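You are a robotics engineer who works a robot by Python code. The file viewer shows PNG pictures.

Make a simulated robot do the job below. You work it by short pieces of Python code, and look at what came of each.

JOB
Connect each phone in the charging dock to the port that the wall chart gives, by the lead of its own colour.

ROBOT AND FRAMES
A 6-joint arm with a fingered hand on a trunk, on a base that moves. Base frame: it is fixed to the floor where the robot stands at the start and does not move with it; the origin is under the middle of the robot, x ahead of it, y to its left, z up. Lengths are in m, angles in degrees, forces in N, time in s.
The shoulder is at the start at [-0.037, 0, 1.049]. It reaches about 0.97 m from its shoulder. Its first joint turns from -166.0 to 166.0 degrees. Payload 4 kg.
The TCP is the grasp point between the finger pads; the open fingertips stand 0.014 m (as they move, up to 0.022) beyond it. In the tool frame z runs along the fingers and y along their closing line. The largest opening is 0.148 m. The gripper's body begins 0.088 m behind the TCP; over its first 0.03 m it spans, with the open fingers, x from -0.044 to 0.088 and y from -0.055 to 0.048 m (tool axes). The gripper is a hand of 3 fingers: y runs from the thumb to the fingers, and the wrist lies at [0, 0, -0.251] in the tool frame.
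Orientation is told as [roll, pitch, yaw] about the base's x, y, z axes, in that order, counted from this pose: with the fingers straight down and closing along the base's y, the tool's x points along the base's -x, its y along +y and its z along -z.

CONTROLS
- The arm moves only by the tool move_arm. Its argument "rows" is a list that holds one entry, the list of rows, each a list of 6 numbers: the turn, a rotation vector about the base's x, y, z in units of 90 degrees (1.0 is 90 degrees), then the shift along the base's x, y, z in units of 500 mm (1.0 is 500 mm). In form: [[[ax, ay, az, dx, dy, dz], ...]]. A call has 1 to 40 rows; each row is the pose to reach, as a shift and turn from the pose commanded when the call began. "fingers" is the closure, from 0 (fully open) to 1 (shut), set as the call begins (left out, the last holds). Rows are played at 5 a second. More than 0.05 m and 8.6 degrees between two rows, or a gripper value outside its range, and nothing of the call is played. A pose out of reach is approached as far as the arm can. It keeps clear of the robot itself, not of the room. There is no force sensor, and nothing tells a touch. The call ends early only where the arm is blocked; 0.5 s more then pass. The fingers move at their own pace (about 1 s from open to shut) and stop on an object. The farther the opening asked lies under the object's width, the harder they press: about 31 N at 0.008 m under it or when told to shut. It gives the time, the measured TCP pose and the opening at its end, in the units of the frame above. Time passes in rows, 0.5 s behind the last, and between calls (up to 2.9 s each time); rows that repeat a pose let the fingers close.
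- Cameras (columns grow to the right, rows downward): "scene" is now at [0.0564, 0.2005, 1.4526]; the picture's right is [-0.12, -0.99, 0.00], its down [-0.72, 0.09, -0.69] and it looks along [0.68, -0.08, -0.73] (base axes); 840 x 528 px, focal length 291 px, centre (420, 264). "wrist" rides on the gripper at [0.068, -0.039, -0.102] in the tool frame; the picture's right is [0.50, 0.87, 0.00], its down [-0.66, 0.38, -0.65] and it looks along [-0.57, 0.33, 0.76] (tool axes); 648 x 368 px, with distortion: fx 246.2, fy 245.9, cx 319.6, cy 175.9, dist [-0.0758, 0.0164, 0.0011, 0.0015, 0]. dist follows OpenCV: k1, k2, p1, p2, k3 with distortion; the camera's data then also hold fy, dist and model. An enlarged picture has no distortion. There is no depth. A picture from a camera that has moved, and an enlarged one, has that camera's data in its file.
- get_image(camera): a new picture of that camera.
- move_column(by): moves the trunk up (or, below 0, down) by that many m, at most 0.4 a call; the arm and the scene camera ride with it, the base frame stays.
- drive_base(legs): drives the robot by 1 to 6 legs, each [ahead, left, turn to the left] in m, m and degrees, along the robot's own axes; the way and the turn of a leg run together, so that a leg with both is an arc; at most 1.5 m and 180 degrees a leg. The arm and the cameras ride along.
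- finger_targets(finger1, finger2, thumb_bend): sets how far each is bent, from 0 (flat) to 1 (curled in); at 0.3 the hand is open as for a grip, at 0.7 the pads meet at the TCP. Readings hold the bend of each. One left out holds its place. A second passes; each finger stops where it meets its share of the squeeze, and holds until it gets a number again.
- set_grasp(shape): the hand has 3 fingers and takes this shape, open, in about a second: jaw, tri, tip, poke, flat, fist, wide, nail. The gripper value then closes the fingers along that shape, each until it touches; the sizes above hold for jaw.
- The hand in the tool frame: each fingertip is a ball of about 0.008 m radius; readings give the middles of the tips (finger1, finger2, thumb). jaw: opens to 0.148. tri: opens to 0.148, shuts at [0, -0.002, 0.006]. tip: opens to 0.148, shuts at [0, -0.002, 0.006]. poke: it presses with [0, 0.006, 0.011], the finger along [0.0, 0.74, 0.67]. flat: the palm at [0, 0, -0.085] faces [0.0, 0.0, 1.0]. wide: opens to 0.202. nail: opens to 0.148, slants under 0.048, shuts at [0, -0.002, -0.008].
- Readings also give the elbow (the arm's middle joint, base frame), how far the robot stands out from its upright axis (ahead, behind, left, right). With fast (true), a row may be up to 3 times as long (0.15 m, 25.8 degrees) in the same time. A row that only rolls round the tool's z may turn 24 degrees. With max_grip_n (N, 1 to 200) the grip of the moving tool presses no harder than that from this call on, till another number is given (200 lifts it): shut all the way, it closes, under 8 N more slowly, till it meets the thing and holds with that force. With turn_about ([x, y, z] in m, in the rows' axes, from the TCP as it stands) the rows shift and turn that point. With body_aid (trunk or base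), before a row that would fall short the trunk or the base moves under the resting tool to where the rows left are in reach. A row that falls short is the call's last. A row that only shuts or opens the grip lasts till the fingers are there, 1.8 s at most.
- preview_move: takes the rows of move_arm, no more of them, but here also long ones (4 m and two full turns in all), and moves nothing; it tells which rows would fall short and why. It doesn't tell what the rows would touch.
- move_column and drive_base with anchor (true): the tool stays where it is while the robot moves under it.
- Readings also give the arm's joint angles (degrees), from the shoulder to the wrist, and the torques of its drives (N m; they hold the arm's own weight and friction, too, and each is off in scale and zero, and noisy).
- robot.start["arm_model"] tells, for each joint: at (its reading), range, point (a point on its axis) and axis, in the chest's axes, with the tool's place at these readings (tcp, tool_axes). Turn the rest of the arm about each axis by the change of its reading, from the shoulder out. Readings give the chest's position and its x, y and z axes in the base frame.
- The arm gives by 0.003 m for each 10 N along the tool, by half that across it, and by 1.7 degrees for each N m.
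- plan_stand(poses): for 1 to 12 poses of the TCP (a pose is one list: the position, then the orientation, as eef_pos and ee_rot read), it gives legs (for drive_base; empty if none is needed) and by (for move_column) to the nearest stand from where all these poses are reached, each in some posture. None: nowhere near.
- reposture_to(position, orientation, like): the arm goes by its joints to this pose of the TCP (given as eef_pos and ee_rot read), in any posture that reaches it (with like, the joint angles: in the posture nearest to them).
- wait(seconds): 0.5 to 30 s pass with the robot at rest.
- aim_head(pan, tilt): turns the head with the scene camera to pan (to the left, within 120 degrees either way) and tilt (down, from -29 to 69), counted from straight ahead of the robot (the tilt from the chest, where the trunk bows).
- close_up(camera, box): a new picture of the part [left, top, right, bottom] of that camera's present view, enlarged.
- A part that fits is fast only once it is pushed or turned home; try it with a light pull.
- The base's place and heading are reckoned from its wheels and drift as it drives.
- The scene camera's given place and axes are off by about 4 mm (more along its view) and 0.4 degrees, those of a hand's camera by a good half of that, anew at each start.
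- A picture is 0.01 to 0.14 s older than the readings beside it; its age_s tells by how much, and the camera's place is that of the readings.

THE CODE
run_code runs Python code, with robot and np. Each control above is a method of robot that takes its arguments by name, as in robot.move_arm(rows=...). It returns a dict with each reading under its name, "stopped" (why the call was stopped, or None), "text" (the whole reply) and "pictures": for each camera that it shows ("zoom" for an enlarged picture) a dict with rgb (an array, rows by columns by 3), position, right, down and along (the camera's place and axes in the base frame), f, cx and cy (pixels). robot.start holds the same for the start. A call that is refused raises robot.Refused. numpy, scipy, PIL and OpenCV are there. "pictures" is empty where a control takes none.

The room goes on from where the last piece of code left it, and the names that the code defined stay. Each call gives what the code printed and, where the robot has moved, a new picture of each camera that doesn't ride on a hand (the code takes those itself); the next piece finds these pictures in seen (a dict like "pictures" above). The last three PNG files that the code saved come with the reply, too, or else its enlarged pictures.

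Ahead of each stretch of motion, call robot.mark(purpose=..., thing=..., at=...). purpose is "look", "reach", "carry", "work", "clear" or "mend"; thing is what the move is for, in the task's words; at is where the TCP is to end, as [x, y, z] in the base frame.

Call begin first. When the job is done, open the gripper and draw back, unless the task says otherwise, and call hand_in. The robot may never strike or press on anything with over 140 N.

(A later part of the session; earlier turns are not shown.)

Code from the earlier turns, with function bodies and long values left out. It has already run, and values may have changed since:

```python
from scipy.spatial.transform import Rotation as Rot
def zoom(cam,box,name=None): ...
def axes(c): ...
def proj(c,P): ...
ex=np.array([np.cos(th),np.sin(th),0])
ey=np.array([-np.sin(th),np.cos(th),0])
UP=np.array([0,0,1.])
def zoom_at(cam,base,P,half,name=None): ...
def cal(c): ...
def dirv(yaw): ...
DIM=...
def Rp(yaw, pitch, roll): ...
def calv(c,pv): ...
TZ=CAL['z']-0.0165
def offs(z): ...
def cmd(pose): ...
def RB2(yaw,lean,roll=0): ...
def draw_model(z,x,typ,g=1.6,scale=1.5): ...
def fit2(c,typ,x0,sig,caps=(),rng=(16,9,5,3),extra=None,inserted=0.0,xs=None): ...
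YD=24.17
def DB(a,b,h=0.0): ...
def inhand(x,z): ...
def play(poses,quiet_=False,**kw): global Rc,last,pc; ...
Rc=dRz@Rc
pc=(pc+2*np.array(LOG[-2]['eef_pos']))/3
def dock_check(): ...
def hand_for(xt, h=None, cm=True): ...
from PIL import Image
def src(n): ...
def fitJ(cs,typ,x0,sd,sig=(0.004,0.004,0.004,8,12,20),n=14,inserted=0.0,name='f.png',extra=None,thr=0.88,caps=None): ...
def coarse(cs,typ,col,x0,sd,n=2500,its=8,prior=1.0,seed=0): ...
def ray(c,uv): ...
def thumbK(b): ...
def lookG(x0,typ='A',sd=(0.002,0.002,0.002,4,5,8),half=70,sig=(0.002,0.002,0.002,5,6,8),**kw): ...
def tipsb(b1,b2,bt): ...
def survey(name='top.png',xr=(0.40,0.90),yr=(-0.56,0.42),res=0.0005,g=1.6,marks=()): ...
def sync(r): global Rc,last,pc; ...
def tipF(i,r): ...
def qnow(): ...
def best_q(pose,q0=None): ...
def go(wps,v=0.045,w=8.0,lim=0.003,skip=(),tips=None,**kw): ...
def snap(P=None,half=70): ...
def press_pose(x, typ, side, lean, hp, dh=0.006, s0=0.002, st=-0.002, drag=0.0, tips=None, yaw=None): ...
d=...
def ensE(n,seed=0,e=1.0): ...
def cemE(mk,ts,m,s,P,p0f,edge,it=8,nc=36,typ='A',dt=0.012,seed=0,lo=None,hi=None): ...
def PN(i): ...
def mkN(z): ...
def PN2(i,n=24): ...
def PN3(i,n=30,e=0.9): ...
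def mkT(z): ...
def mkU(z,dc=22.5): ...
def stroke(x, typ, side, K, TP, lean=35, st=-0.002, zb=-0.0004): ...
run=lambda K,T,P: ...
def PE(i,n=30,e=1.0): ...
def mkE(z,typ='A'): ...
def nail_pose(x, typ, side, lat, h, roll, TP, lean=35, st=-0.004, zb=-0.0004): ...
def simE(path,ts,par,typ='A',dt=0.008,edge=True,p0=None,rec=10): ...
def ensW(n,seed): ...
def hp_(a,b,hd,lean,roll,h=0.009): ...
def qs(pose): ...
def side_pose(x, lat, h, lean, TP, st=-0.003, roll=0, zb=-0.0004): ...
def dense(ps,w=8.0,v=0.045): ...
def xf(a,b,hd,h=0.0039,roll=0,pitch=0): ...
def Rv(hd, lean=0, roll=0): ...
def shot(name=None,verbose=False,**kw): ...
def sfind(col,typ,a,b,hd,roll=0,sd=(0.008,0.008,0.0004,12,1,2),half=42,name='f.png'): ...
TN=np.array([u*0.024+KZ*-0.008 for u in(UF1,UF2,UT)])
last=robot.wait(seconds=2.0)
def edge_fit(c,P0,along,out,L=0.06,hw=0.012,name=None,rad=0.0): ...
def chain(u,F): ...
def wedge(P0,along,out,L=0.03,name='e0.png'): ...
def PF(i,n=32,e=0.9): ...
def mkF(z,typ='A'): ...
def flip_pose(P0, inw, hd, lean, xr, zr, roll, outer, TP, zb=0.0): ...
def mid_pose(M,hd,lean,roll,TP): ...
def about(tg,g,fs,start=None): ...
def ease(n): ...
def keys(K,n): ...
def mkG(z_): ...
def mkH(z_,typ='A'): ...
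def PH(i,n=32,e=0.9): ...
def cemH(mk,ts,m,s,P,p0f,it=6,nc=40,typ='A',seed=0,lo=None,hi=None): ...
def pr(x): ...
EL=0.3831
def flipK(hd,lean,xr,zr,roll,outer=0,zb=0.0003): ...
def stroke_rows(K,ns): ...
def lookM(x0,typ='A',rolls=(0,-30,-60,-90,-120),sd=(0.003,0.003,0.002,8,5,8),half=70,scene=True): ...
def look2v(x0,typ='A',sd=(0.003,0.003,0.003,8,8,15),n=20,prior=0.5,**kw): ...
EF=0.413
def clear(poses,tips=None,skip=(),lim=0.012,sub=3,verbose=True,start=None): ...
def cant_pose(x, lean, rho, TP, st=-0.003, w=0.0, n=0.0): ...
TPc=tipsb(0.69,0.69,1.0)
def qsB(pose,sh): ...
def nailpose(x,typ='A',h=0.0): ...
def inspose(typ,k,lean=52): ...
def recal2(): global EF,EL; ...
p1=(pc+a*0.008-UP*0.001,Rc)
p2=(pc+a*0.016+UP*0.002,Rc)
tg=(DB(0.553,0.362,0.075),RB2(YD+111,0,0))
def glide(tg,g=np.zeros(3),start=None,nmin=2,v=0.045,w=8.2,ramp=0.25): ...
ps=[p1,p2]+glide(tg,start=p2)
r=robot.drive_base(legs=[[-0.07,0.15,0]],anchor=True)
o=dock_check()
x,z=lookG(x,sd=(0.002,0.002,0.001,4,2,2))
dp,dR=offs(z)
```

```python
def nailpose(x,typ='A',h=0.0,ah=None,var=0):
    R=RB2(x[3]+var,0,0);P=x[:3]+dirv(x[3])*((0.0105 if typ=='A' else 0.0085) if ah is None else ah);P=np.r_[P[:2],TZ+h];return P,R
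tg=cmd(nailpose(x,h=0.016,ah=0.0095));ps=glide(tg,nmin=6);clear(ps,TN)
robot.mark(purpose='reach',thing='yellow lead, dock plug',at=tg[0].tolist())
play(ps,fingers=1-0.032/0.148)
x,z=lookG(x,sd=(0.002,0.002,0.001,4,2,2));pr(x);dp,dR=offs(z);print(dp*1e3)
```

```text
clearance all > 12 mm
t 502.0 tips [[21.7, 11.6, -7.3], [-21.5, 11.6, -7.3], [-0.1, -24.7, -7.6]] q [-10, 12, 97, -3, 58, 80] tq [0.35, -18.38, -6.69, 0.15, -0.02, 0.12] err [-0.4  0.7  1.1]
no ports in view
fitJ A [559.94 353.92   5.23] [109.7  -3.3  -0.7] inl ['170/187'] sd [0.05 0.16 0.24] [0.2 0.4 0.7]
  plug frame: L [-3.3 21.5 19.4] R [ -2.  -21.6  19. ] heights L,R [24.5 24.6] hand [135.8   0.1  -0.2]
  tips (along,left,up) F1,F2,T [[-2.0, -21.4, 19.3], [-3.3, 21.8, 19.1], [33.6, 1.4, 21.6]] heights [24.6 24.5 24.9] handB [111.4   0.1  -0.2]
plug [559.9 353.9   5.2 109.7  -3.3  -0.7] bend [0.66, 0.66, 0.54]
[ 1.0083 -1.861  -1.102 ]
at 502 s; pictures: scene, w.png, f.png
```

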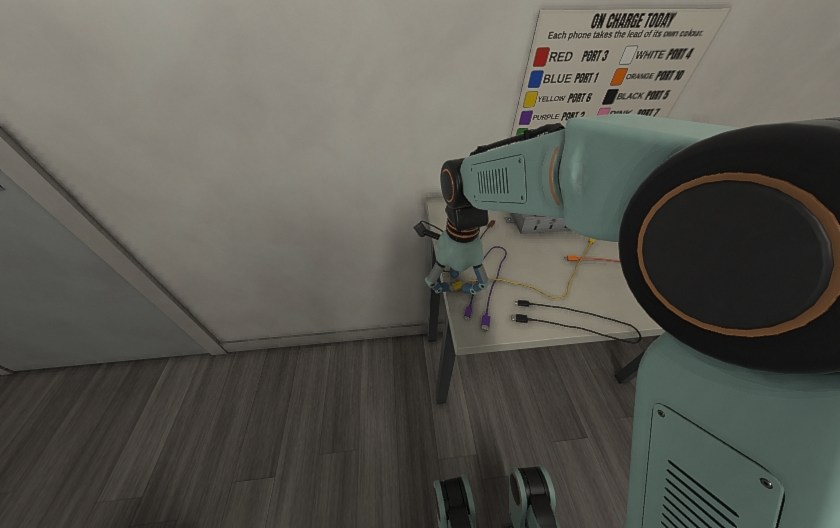

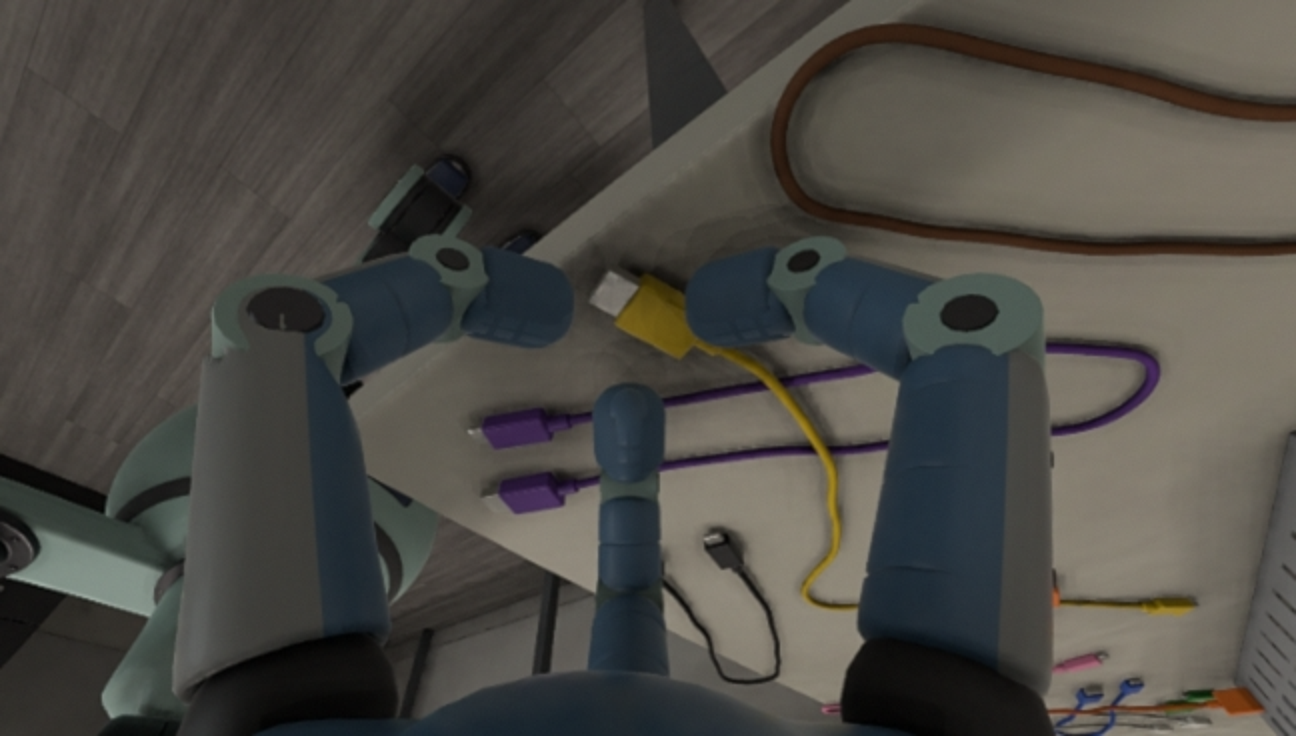

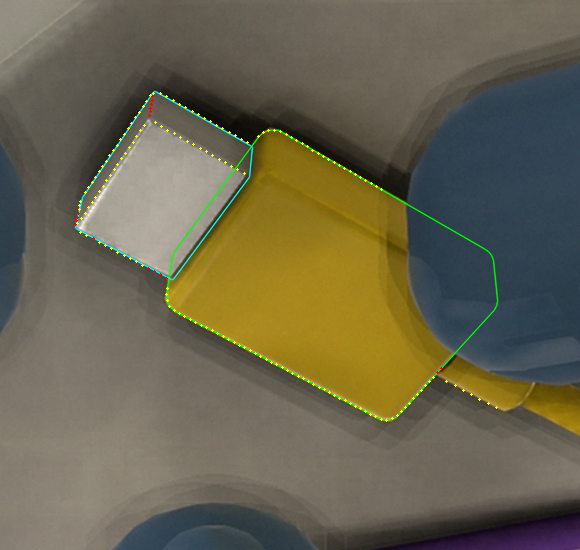

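```python
def zloc(x,typ='A'): return x[2]-TZ-DIM[typ]['T']/2-0.0113*abs(np.sin(np.radians(x[4])))
tg=cmd(nailpose(x,h=zloc(x)+0.0002,ah=0.0095));ps=glide(tg,nmin=3);play(ps)
r=play([tg],fingers=1.0,max_grip_n=5)
robot.mark(purpose='carry',thing='yellow lead, dock plug (to the front edge)',at=DB(0.384,0.32,0.002).tolist())
play([(tg[0]+UP*h,tg[1]) for h in(0.004,0.012,0.02)])
x0=x.copy();x0[2]+=0.02
x,z=lookG(x0,sd=(0.002,0.002,0.002,4,4,4));pr(x);dp,dR=offs(z);HI=inhand(x,z);print(dp*1e3)
```

```text
t 502.9 tips [[21.7, 11.6, -7.3], [-21.5, 11.6, -7.3], [-0.1, -24.7, -7.6]] q [-10, 13, 98, -3, 56, 82] tq [0.02, -16.67, -6.02, 0.06, -0.05, 0.15] err [-1.3  0.2  0.6]
t 503.6 tips [[15.2, 9.5, -8.3], [-15.1, 9.0, -7.4], [-0.4, -17.2, -7.8]] q [-10, 13, 98, -3, 56, 82] tq [0.29, -17.43, -6.66, 0.18, 0.04, 0.08] err [-1.5  0.3  0.4]
t 504.6 tips [[13.7, 7.5, -9.3], [-13.8, 7.6, -8.9], [0.1, -16.0, -9.2]] q [-10, 11, 96, -3, 59, 82] tq [0.23, -17.37, -7.36, 0.03, 0.11, 0.15] err [-2.7 -0.9  1.4]
no ports in view
fitJ A [558.94 353.55  25.93] [109.3 -10.9  -1.3] inl ['83/93'] sd [0.04 0.18 0.19] [0.4 0.7 0.8]
  plug frame: L [ 1.5 13.3  3.9] R [  1.8 -14.2   3.7] heights L,R [29.2 29.6] hand [134.4  -0.3  -0. ]
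  tips (along,left,up) F1,F2,T [[1.8, -14.1, 4.0], [1.5, 13.4, 3.6], [24.8, -0.3, 8.2]] heights [29.6 29.2 29.3] handB [110.   -0.3  -0. ]
plug [558.9 353.5  25.9 109.3 -10.9  -1.3] bend [0.71, 0.71, 0.59]
[ 1.7046 -1.6466 -0.468 ]
at 505 s; pictures: scene, w.png, f.png
```

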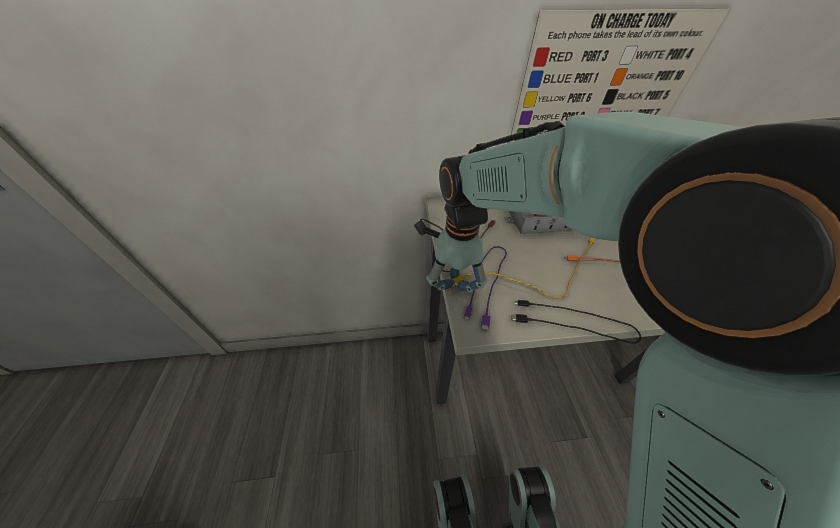

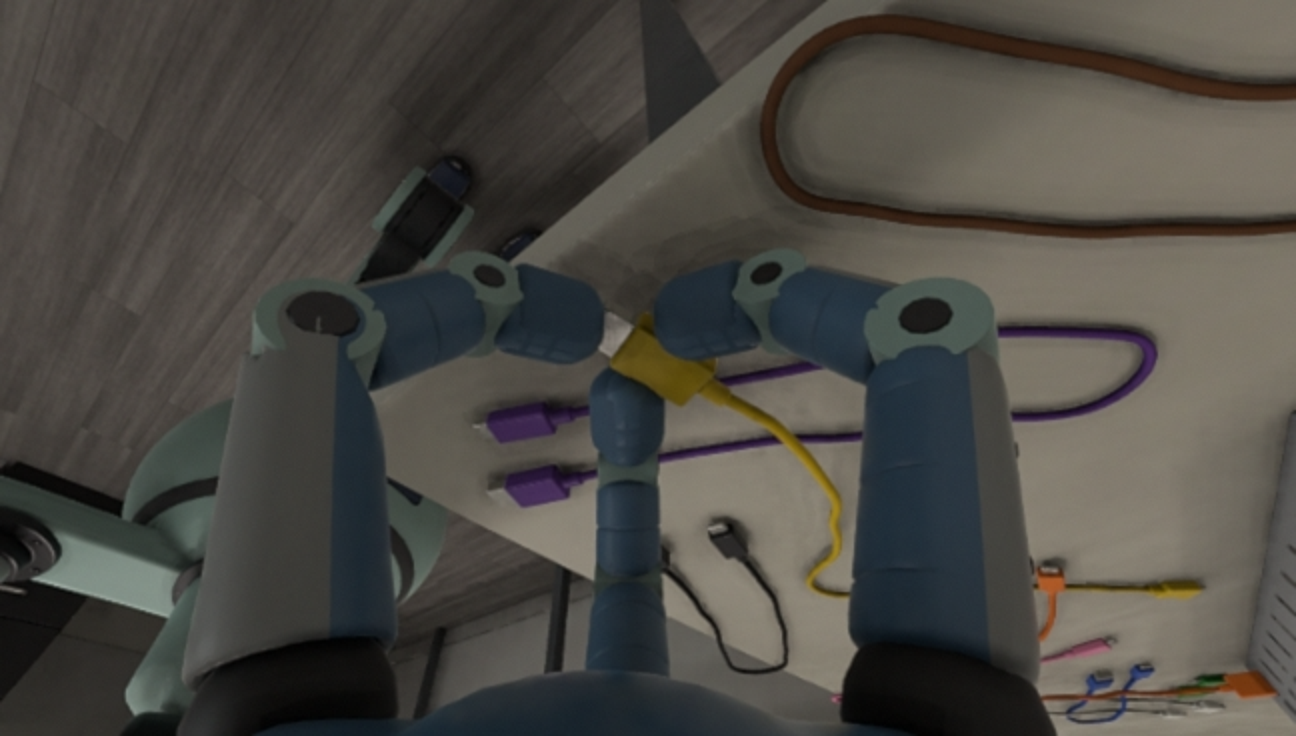

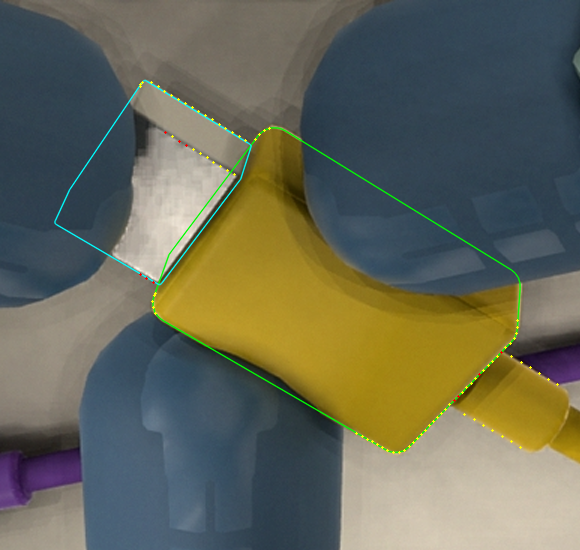

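```python
pit=x[4]
w1=hand_for(xf(0.46,0.335,92,0.045,0,pit));w2=hand_for(xf(0.395,0.305,92,0.022,0,pit));w3=hand_for(xf(EF-0.022,0.312,108,0.005,0,pit))
go([w1,w2,w3],v=0.035)
x,z=lookG(xf(EF-0.022,0.312,108,0.005,0,pit),sd=(0.002,0.002,0.002,4,4,4));pr(x)
survey(xr=(0.34,0.70),yr=(0.0,0.42),res=0.0005);
```

```text
rows 9 way [[-10, 12, 96, -3, 59, 82], [-10, -2, 113, -3, 57, 99], [-6, -10, 127, -2, 50, 95], [-7, -9, 130, -3, 47, 81]] J2min -9 J3max 130
clearance {'table': (-0.1, 'F1d', 8)}
t 506.8 tips [[14.1, 6.9, -9.3], [-13.8, 7.6, -8.9], [0.1, -16.0, -9.2]] q [-8, -9, 130, -3, 47, 82] tq [0.72, -9.49, -6.48, 0.2, 0.05, 0.1] err [-1.6  0.7  1.4]
no ports in view
fitJ A [391.74 311.44   4.82] [108.6 -11.3   0.9] inl ['83/92'] sd [0.04 0.16 0.17] [0.4 0.6 0.8]
  plug frame: L [ 1.6 13.3  3.6] R [  2.3 -14.6   3.8] heights L,R [8.2 7.9] hand [132.9  -0.2   1.4]
  tips (along,left,up) F1,F2,T [[2.3, -14.6, 3.6], [1.6, 13.3, 3.8], [24.8, -0.7, 8.3]] heights [7.9 8.2 8.1] handB [108.4  -0.2   1.4]
plug [391.7 311.4   4.8 108.6 -11.3   0.9] bend [0.71, 0.71, 0.59]
at 507 s; pictures: scene, w.png, f.png, top.png
```

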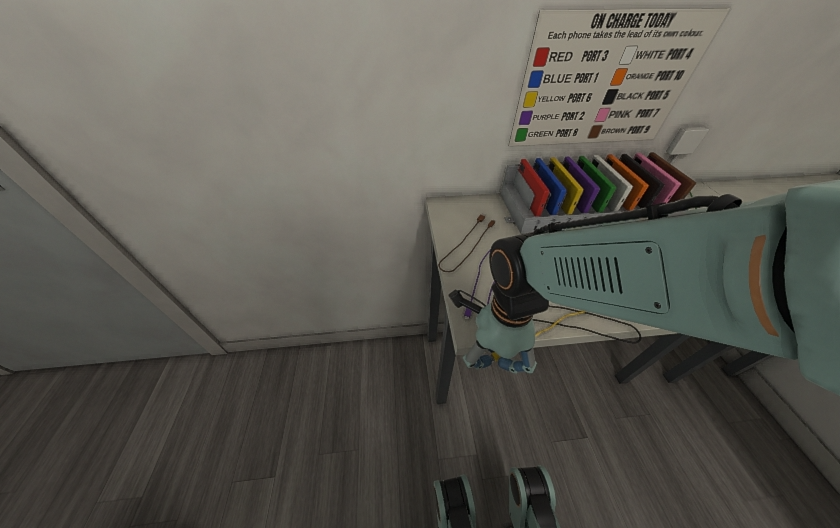

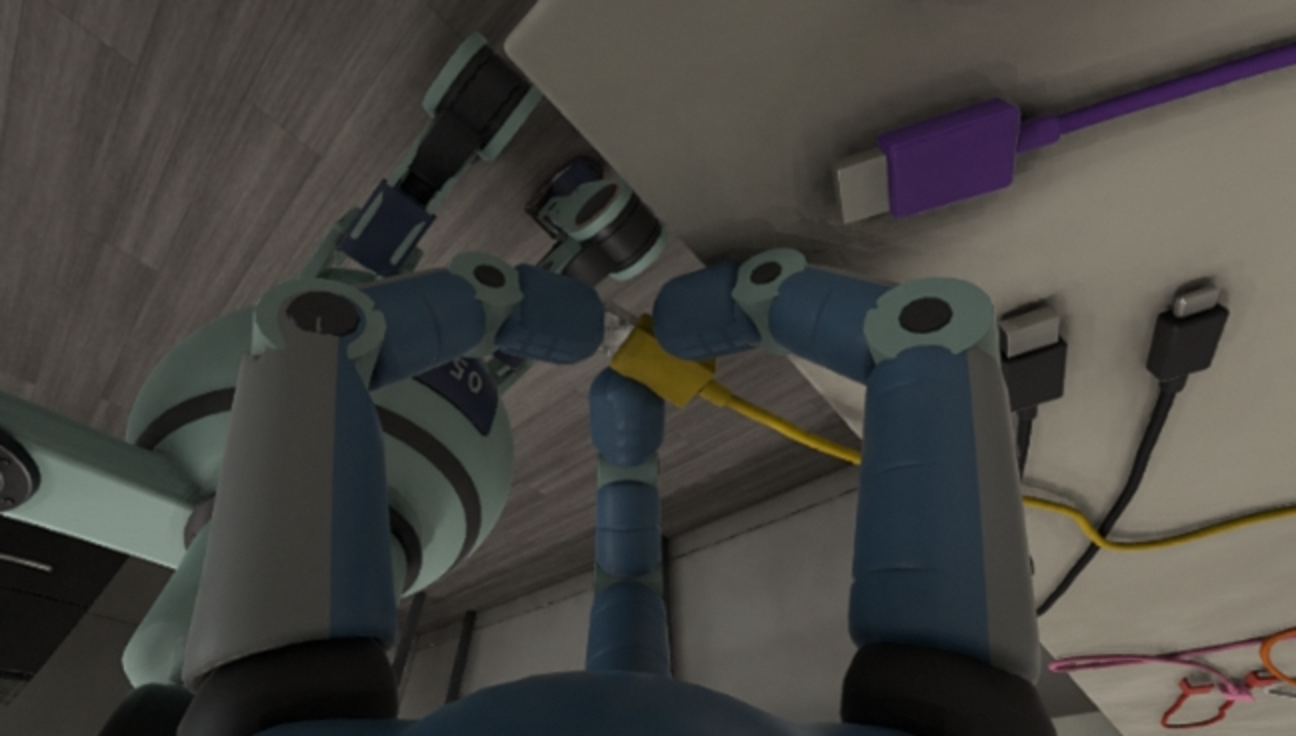

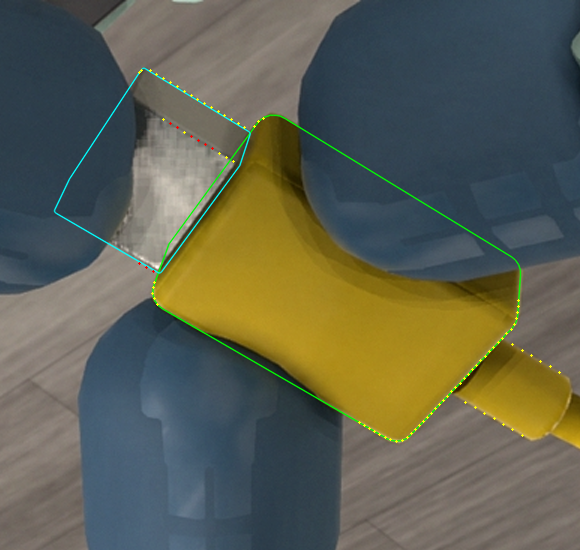

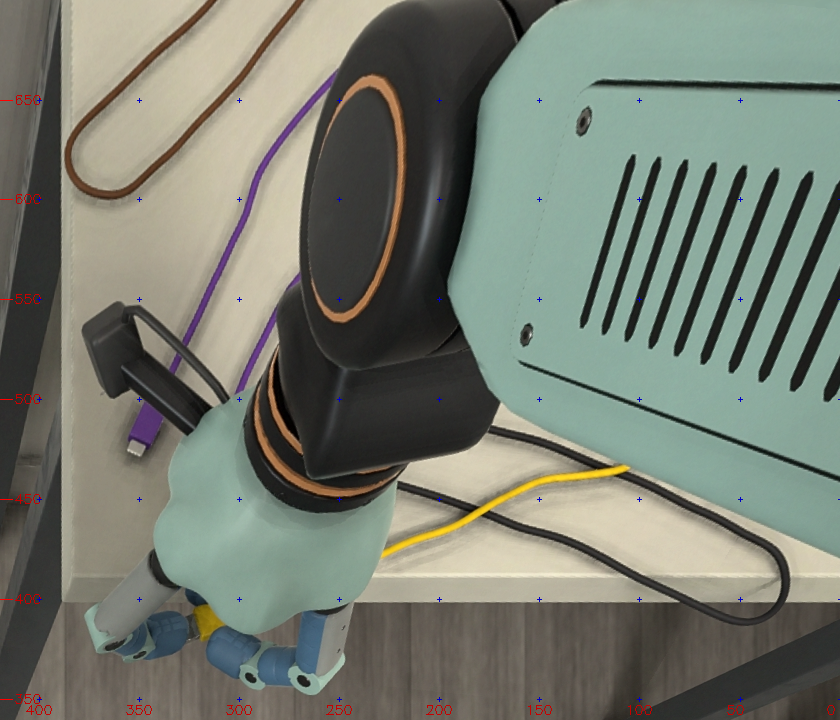

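```python
tg=(pc+ex*0.003+UP*0.001,Rc);play([tg])
robot.mark(purpose='clear',thing='yellow lead, dock plug (leave it sticking out)',at=(tg[0]+UP*0.02).tolist())
play([tg,tg,tg]+[(tg[0]+UP*h,tg[1]) for h in(0.006,0.02)],fingers=1-0.042/0.148)
x0=x.copy();x0[2]-=0.008;x0[4]=-15
x,z=look2v(x0,sd=(0.008,0.006,0.008,10,10,12),prior=0.3)
```

```text
t 507.2 tips [[14.1, 6.9, -9.3], [-13.8, 7.6, -8.9], [0.1, -16.0, -9.2]] q [-8, -9, 129, -3, 47, 82] tq [1.01, -9.65, -6.38, 0.12, 0.09, 0.14] err [-1.4 -0.3  0.3]
t 509.6 tips [[25.7, 15.5, -7.8], [-25.3, 14.3, -7.4], [0.0, -29.1, -8.1]] q [-8, -11, 128, -3, 51, 82] tq [0.43, -8.76, -6.6, 0.1, 0.07, 0.17] err [-0.9 -0.8  0.5]
no ports in view
fitJ A [423.23 292.84   5.89] [118.  -19.1  -4.3] inl ['22/50'] sd [0.57 1.17 1.74] [2.3 2.3 4.2]
  plug frame: L [19.5 38.8 32. ] R [ 10.4 -10.8  24.2] heights L,R [26.9 26.1] hand [132.7  -0.1   1.4]
  tips (along,left,up) F1,F2,T [[10.4, -8.9, 24.9], [19.5, 41.1, 28.9], [55.8, 8.8, 41.5]] heights [26.1 26.9 26.9] handB [108.2  -0.1   1.4]
plug [423.2 292.8   5.9 118.  -19.1  -4.3] bend [0.62, 0.63, 0.52]
at 513 s; pictures: scene, w.png, s.png, f.png
```

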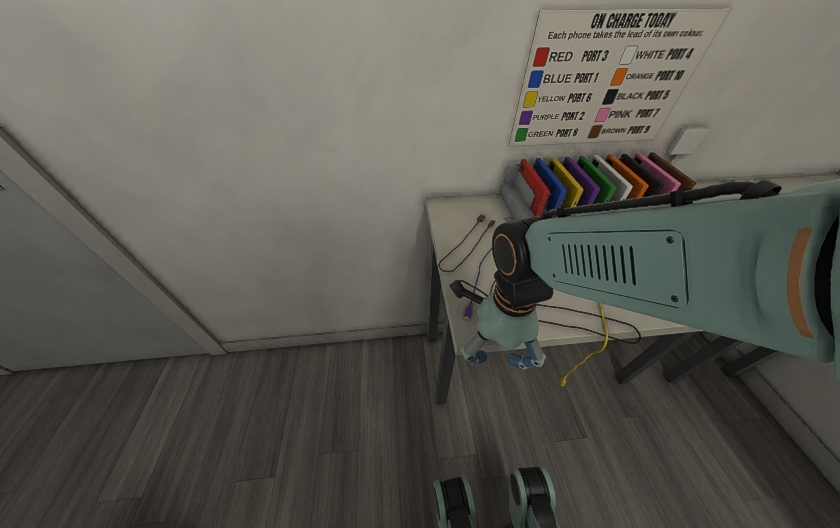

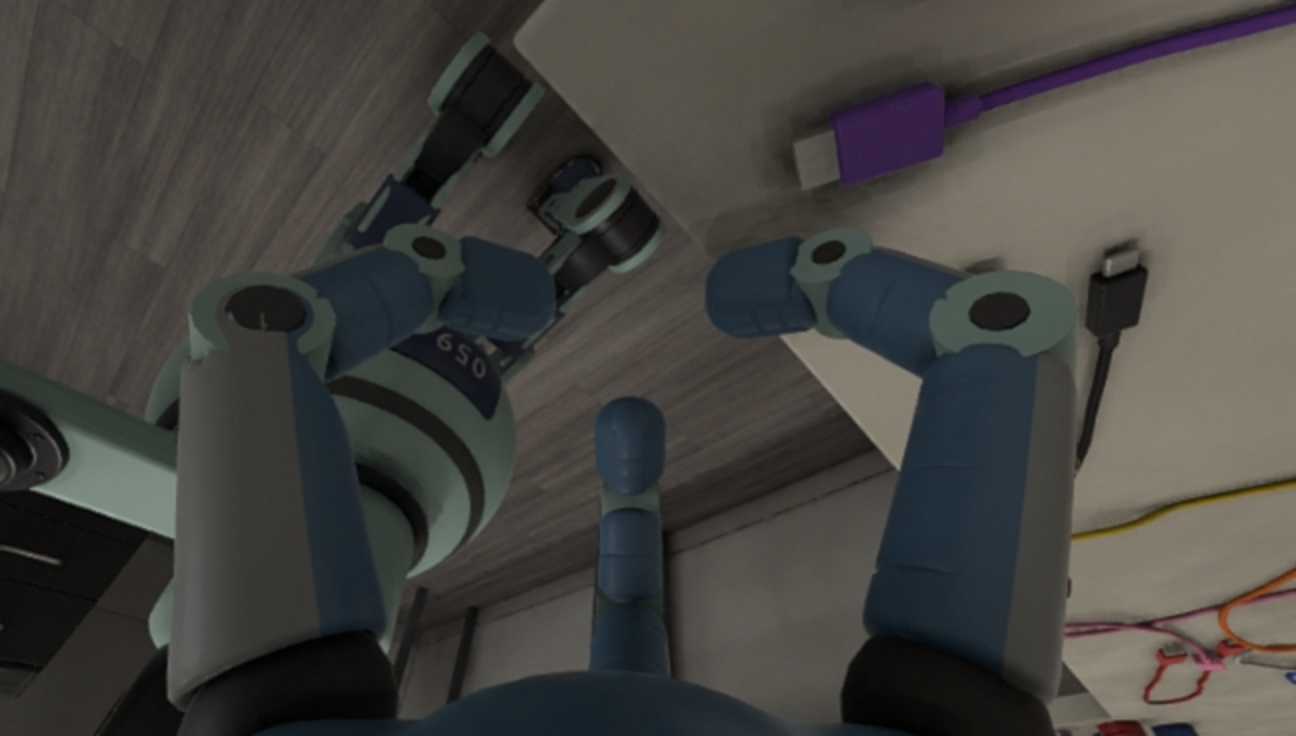

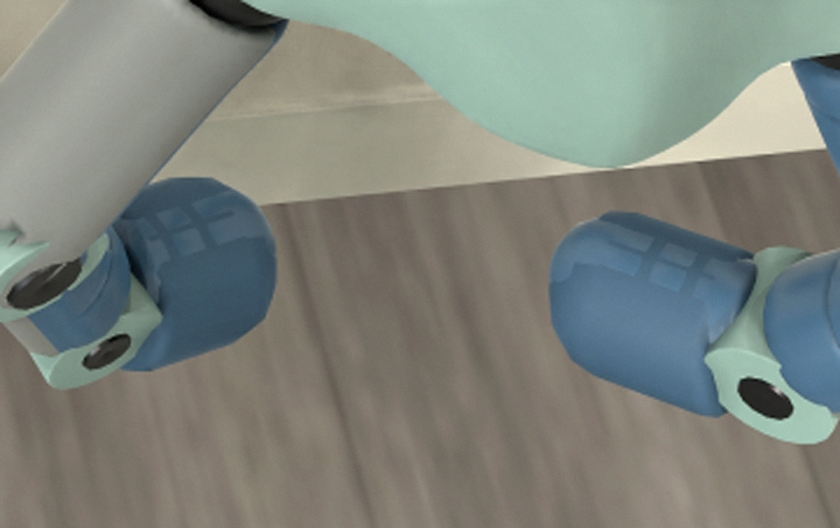

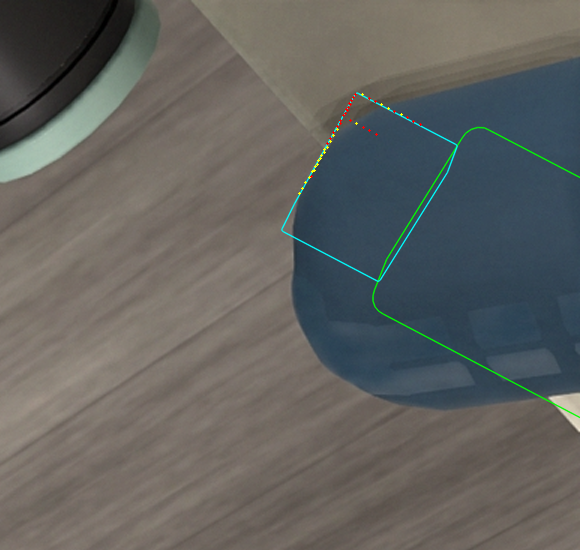

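```python
S=robot.get_image(camera='scene')['pictures']['scene'];Sc=cal(S)
z1=cal(zoom('scene',[520,280,720,405]));Image.fromarray(np.clip(z1['rgb']*1.7,0,255).astype(np.uint8)).save('s.png')
z2=cal(zoom('scene',[540,365,590,397]));Image.fromarray(np.clip(z2['rgb']*2.2,0,255).astype(np.uint8)).save('z.png')
print(robot.get_image(camera='wrist')['text'][:200])
o=np.array(Sc['position']);print('cam',o@ex,o@ey,o[2]-TZ)
d=ray(Sc,564,382) if True else 0
print(d)
```

```text
taken
cam 0.16549385535339983 0.48083490117386596 0.505233435677008
Traceback (most recent call last):
  File "code410", line 6, in <module>
    d=ray(Sc,564,382) if True else 0
      ~~~^^^^^^^^^^^^
TypeError: ray() takes 2 positional arguments but 3 were given
at 513 s; pictures: s.png, z.png
```

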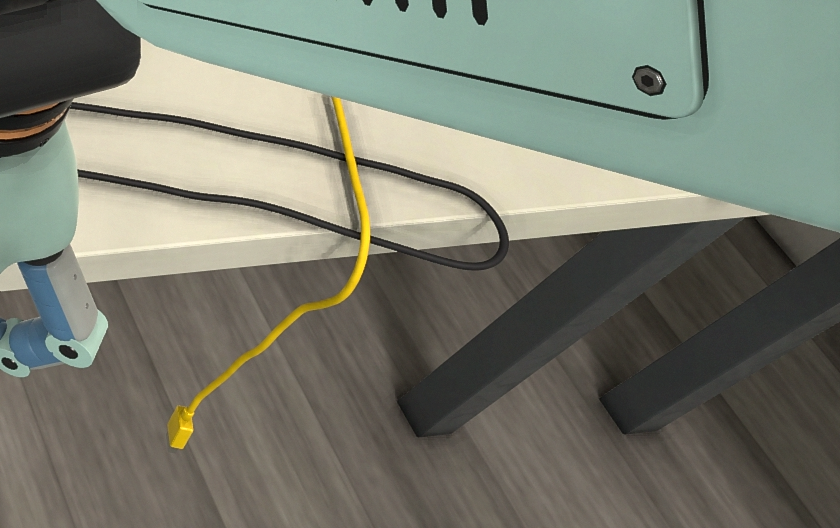

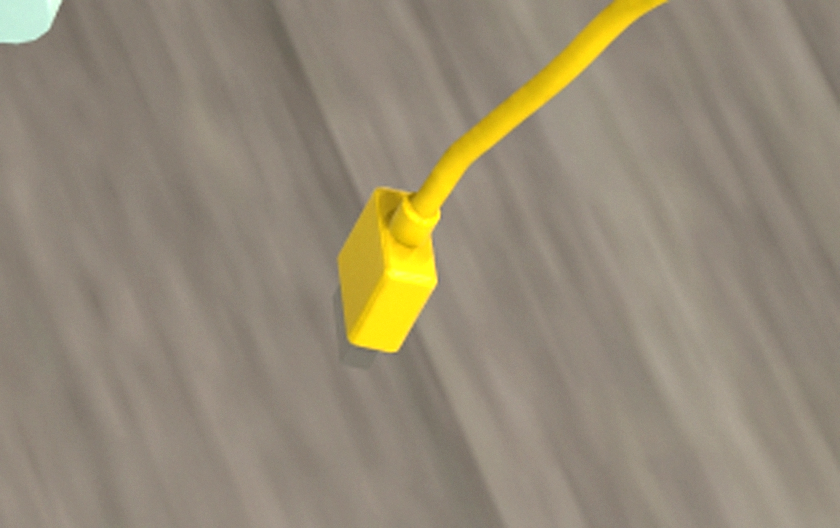

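```python
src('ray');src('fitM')
d=axes(z2).T@np.r_[(385-z2['cx'])/z2['f'],(275-z2['cy'])/z2['f'],1];o=np.array(z2['position'])
for h in(-0.1,-0.15,-0.2,-0.25):
    P=o+d*(TZ+h-o[2])/d[2];print(h,np.round([P@ex*1e3,P@ey*1e3]),'dist',np.linalg.norm(P-o),'mm/px',(P-o)@axes(z2)[2]/z2['f']*1e3)
W,pv=shot(verbose=False);Wc=calv(W,pv)
for h in(-0.1,-0.15,-0.2,-0.25):
    P=o+d*(TZ+h-o[2])/d[2];print(h,proj(Wc,P[None]).ravel())
```

```text
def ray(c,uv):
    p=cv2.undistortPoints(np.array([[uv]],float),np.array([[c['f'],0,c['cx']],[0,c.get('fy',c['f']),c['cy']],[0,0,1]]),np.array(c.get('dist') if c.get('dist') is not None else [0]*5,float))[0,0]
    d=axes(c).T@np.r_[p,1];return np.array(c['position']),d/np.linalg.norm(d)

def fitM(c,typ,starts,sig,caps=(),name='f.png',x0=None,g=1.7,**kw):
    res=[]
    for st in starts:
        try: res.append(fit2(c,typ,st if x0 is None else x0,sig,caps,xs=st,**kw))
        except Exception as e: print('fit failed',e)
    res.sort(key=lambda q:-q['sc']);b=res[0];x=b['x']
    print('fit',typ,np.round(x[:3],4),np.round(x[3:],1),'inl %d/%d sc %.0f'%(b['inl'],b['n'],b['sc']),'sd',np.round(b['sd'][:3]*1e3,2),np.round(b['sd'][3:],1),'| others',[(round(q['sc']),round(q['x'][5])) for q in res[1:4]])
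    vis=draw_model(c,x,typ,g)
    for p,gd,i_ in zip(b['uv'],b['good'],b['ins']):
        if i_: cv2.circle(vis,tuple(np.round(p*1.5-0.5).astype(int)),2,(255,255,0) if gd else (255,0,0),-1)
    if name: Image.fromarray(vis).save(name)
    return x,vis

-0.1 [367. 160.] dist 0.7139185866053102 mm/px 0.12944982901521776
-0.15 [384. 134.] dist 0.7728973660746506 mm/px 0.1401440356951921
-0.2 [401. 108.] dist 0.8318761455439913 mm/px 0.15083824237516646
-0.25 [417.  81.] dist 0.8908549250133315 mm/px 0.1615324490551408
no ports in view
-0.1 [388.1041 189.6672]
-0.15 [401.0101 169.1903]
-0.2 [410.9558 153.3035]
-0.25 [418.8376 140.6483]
at 513 s; pictures: none, as the robot has not moved
```

```python
res=[]
for h in(-0.16,-0.19,-0.22):
  for yw,pt,ro in((0,-80,90),(90,-80,0),(45,-75,45),(-45,-75,135)):
    P=o+d*(TZ+h-o[2])/d[2];x0=np.r_[P,YD+yw,pt,ro]
    x1=coarse([z2],'A','yellow',x0,(0.003,0.003,0.003,15,12,20),prior=0.1,n=1500,its=7)
    try: q=fit2(z2,'A',x1,(0.03,0.03,0.03,40,20,40),(),xs=x1,rng=(10,6,3));res.append(q)
    except Exception as e: print(e)
res.sort(key=lambda q:-q['sc'])
def axs(x):
    R=Rp(*x[3:6]);B=np.array([ex,ey,UP]);return 'nose',np.round(B@R[:,0],2).tolist(),'width',np.round(B@R[:,1],2).tolist(),'face',np.round(B@R[:,2],2).tolist()
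for q in res[:6]:
    x_=q['x'];print(round(q['sc']),q['inl'],q['n'],np.round([x_[:3]@ex*1e3,x_[:3]@ey*1e3,(x_[2]-TZ)*1e3],1),*axs(x_))
xd=res[0]['x'];Image.fromarray(draw_model(z2,xd,'A',2.0)).save('f.png')
```

```text
67 116 152 [ 413.    88.7 -234.5] nose [-0.12, -0.02, -0.99] width [0.93, -0.35, -0.11] face [-0.34, -0.94, 0.06]
67 116 152 [ 412.9   88.8 -234.3] nose [-0.12, -0.02, -0.99] width [0.93, -0.35, -0.11] face [-0.34, -0.94, 0.06]
64 112 152 [ 412.8   88.9 -234.1] nose [-0.12, -0.02, -0.99] width [-0.93, 0.35, 0.11] face [0.34, 0.94, -0.06]
63 112 152 [ 412.8   88.9 -234. ] nose [-0.12, -0.02, -0.99] width [-0.93, 0.35, 0.11] face [0.34, 0.94, -0.06]
63 111 153 [ 413.1   88.5 -234.9] nose [-0.12, -0.02, -0.99] width [-0.93, 0.35, 0.11] face [0.34, 0.94, -0.06]
63 111 153 [ 413.    88.6 -234.7] nose [-0.12, -0.02, -0.99] width [-0.93, 0.35, 0.11] face [0.34, 0.94, -0.06]
at 513 s; pictures: f.png
```

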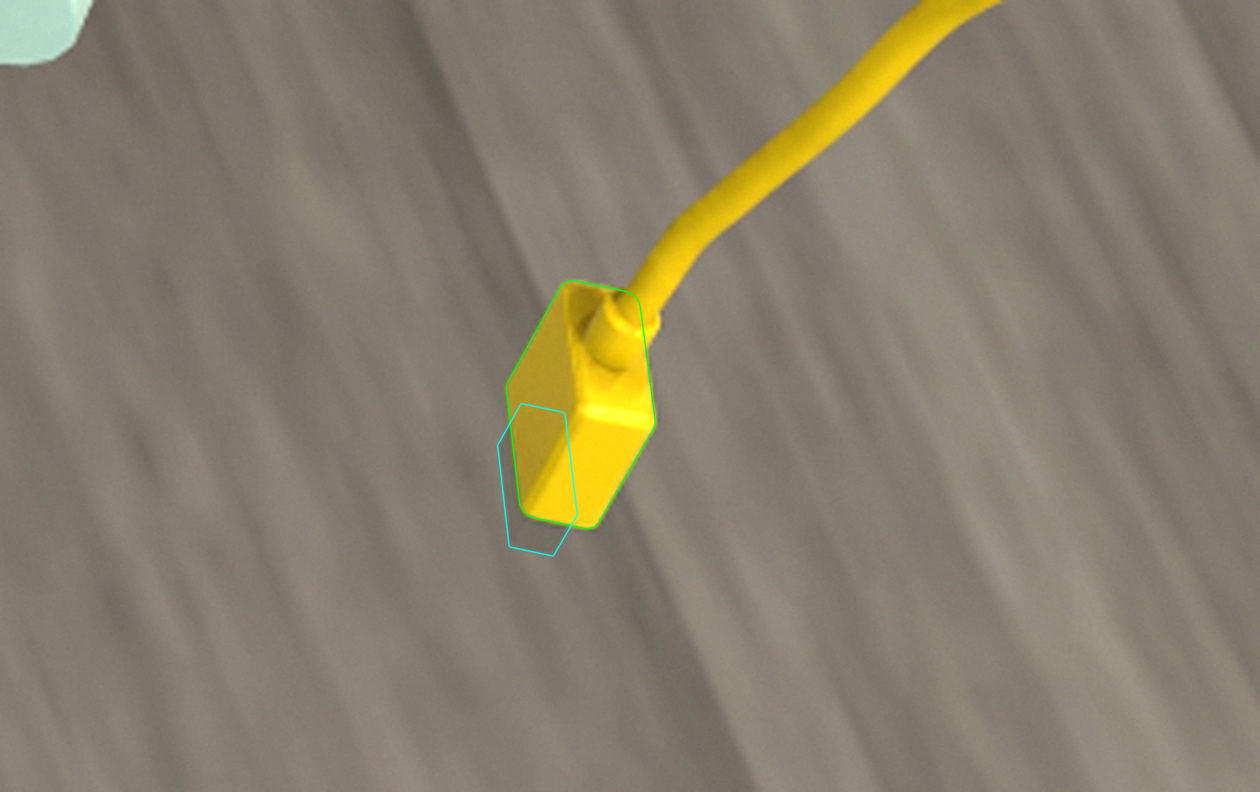

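```python
BE=lambda:np.array([ex,ey,UP])
def upframe(x,side):
    R=Rp(*x[3:6]);w=R[:,1]*side;return np.stack([R[:,0],np.cross(w,R[:,0]),w],1)
def air_pose(x,side,lean,TP,st=-0.004,up=0.0,roll=0,yaw=0,back=(0,0,0)):
    U=upframe(x,side);R=U@RB2(yaw,lean,roll);return x[:3]+U@(np.array([st,0,up])+back)-R@((TP[0]+TP[1])/2),R
TPo=tipsb(0.61,0.61,1.0)
for b in(1.0,0.95,0.9): print(b,np.round(thumbK(b)*1e3,1).tolist())
for lean in(40,45,50):
  for ro in(-15,0,15):
    s=''
    for back in((0,0,0),(-0.02,0,0.04),(-0.04,0,0.05)):
        ps=air_pose(xd,-1,lean,TPc,roll=ro,back=back);r=clear([ps],TPo,sub=1,verbose=False,lim=0.1);s+=' | %s %s'%(qs(ps)[:1],min((round(v[0]*1e3),k) for k,v in r.items()) if r else '')
    print(lean,ro,s)
print(last['trunk travel left (down, up)'],qnow())
```

```text
1.0 [[0.0, -34.5, -95.0], [0.0, -26.3, -40.2], [0.0, 5.7, -31.8], [0.0, 28.2, -38.6]]
0.95 [[0.0, -34.5, -95.0], [0.0, -29.2, -40.0], [0.0, 1.9, -29.2], [0.0, 24.6, -33.0]]
0.9 [[0.0, -34.5, -95.0], [0.0, -32.2, -39.8], [0.0, -1.9, -26.5], [0.0, 20.9, -27.3]]
40 -15  | [[40, 42, 146, -31, -64, -5]] (15, 'frame') | [] (50, 'frame') | [] (57, 'frame')
40 0  | [] (8, 'frame') | [] (43, 'frame') | [] (50, 'frame')
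40 15  | [] (0, 'frame') | [] (34, 'frame') | [] (41, 'frame')
45 -15  | [[38, 39, 145, -30, -55, -3]] (14, 'frame') | [] (49, 'frame') | [] (56, 'frame')
45 0  | [] (6, 'frame') | [] (41, 'frame') | [] (48, 'frame')
45 15  | [] (-2, 'frame') | [] (33, 'frame') | [] (40, 'frame')
50 -15  | [[37, 35, 144, -31, -46, 0]] (13, 'frame') | [] (48, 'frame') | [] (55, 'frame')
50 0  | [[28, 35, 146, -9, -48, 2]] (4, 'frame') | [] (39, 'frame') | [] (46, 'frame')
50 15  | [[19, 35, 146, 14, -46, 4]] (-4, 'frame') | [] (31, 'frame') | [] (38, 'frame')
[-0.05, 0.267] [ -7.8 -10.6 127.6  -3.   50.8  81.7]
at 513 s; pictures: none, as the robot has not moved
```

```python
for sh in(-ex*0.08,-ex*0.10-ey*0.03,-ex*0.12-ey*0.05):
  print('shift',sh@ex,sh@ey)
  for lean in(45,50):
    print(lean,[qsB(air_pose(xd,-1,lean,TPc,back=b),sh)[:1] for b in((0,0,0),(-0.02,0,0.04),(-0.04,0,0.05))])
  print('ins',[(k,qsB(inspose('A',k),sh)[:1]) for k in(1,2,5,6,9)])
```

```text
shift -0.07999999999999999 2.5857173428950697e-18
45 [[[22, 36, 136, -3, -44, 2]], [[22, 32, 144, -3, -48, 2]], [[23, 27, 147, -3, -46, 2]]]
50 [[[22, 34, 134, -3, -35, 3]], [[23, 29, 142, -4, -38, 3]], [[23, 25, 144, -4, -36, 3]]]
ins [(1, [[19, 24, 93, -85, -17, -103]]), (2, [[23, 26, 90, -91, -21, -99]]), (5, [[35, 35, 74, -105, -32, -88]]), (6, [[38, 40, 67, -109, -36, -84]]), (9, [[46, 66, 16, -127, -55, -60]])]
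shift -0.09999999999999999 -0.029999999999999985
45 [[[16, 36, 135, 4, -43, 1]], [[16, 31, 143, 4, -46, 1]], [[16, 27, 145, 5, -44, 1]]]
50 [[[17, 34, 133, 4, -33, 1]], [[16, 29, 141, 4, -36, 1]], [[16, 24, 143, 5, -34, 1]]]
ins [(1, [[15, 25, 91, -88, -13, -98]]), (2, [[20, 27, 88, -93, -17, -94]]), (5, [[31, 35, 74, -106, -29, -85]]), (6, [[35, 39, 67, -110, -33, -82]]), (9, [[43, 60, 27, -126, -50, -63]])]
shift -0.11999999999999998 -0.049999999999999996
45 [[[12, 36, 133, 9, -40, 0]], [[11, 31, 140, 10, -43, 0]], [[11, 27, 143, 10, -41, 0]]]
50 [[[13, 34, 130, 9, -31, -1]], [[12, 29, 138, 10, -34, -1]], [[12, 24, 140, 11, -32, -2]]]
ins [(1, [[13, 27, 87, -96, -11, -89]]), (2, [[17, 28, 84, -100, -15, -87]]), (5, [[29, 36, 71, -110, -27, -80]]), (6, [[32, 40, 64, -113, -31, -77]]), (9, [[41, 62, 23, -129, -49, -59]])]
at 513 s; pictures: none, as the robot has not moved
```

```python
robot.mark(purpose='mend',thing='yellow lead, dock plug (dangling)',at=air_pose(xd,-1,50,TPc)[0].tolist())
r=robot.drive_base(legs=[[-0.10,0,0]]);sync(r)
r=robot.move_arm(rows=[[[0]*6]],max_grip_n=13) if False else None
o_=dock_check()
```

```text
t 514.1 None base [-0.1354, 0.2483, 24.9] q [-8, -10, 128, -3, 51, 82]
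n 17 d ex mm -0.08 d ey mm 0.37 yaw deg -0.02 sd [0.1347 0.2482]
at 514 s; pictures: scene, 2782_zoom.png, 2783_zoom.png, 2784_zoom.png
```

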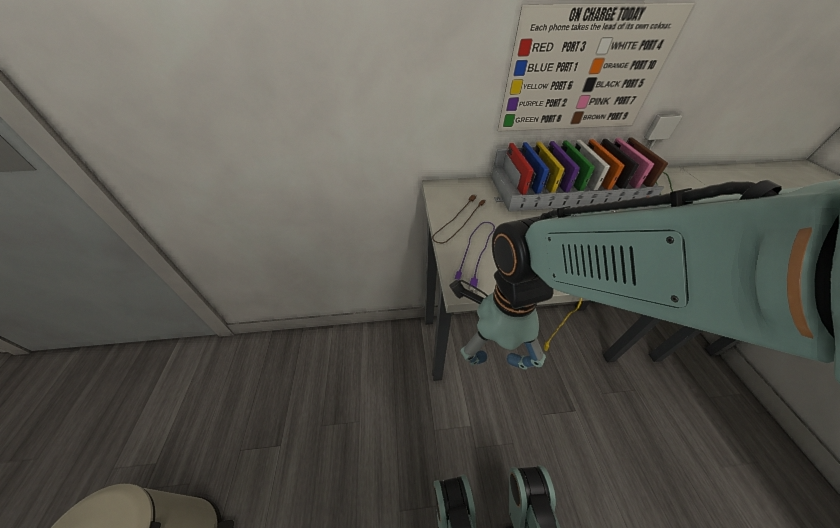

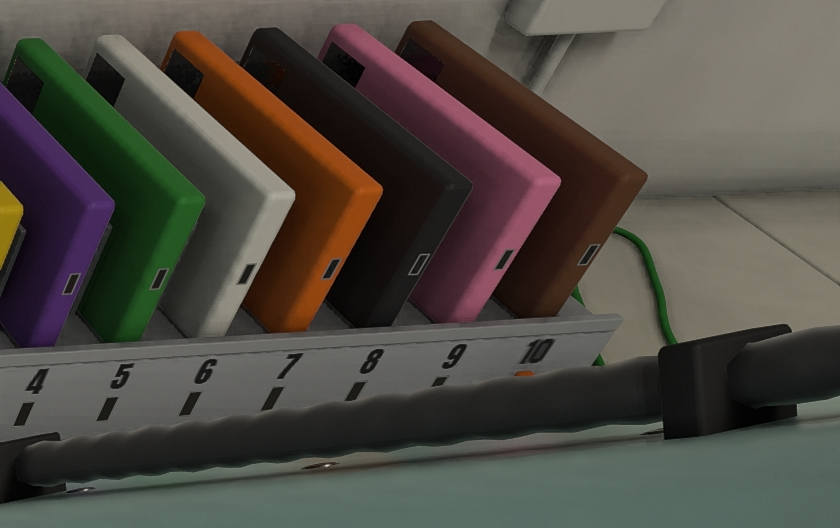

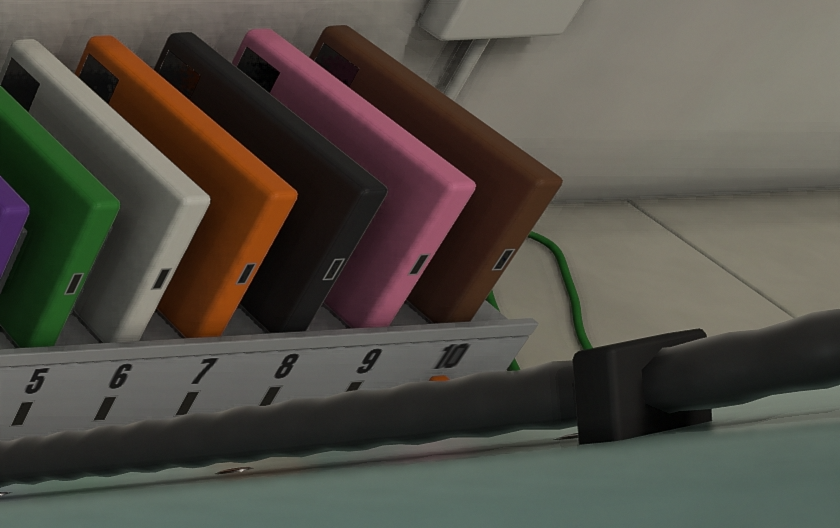

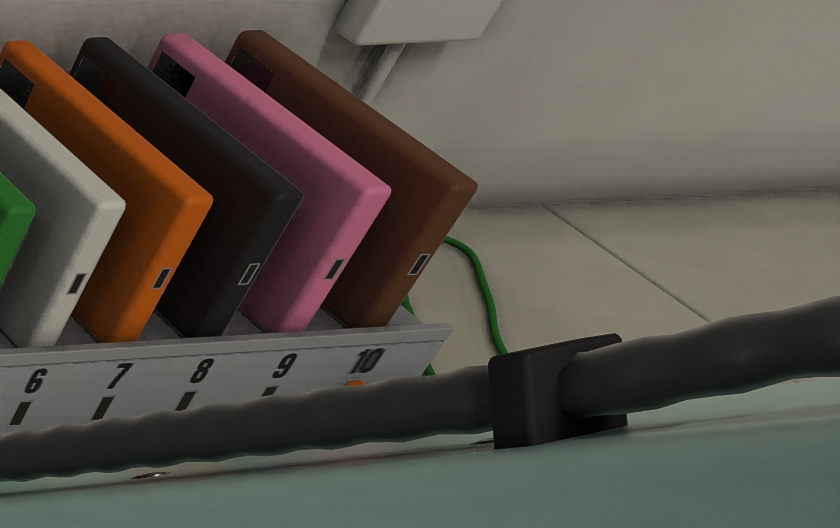

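```python
recal2()
S=robot.get_image(camera='scene')['pictures']['scene'];Sc=cal(S);z3=cal(zoom_at('scene',Sc,xd[:3],25))
W,pv=shot(verbose=False);Wc=calv(W,pv);print(proj(Wc,xd[None,:3]).ravel());zw=calv(zoom_at('wrist',Wc,xd[:3],54),pv)
x1=coarse([z2,z3],'A','yellow',xd,(0.008,0.008,0.015,10,4,10),prior=0.1)
xd=fitJ([z3,z2],'A',x1,(0.001,0.001,0.001,3,2,3),sig=(0.005,0.005,0.005,30,10,30),caps=[]);print(*axs(xd))
Image.fromarray(np.clip(zw['rgb']*2,0,255).astype(np.uint8)).save('z.png')
```

```text
n 17 d ex mm -0.08 d ey mm 0.37 yaw deg -0.02 sd [0.1379 0.2507]
recal n 17 YD 24.44 D0 0.7189 L0 0.1181
no ports in view
[473.429  109.5593]
fitJ A [ 413.19   88.43 -235.3 ] [  9.5 -96.9 119.7] inl ['58/146', '118/152'] sd [0.19 0.11 0.35] [2.3 0.2 2.2]
  plug frame: L [-596.2 -448.5 -232.7] R [-639.5 -443.1 -206.7] heights L,R [389.5 433.5] hand [ 28.9  77.9 -59.3]
nose [-0.12, -0.02, -0.99] width [0.93, -0.35, -0.1] face [-0.34, -0.94, 0.06]
at 514 s; pictures: f.png, z.png
```

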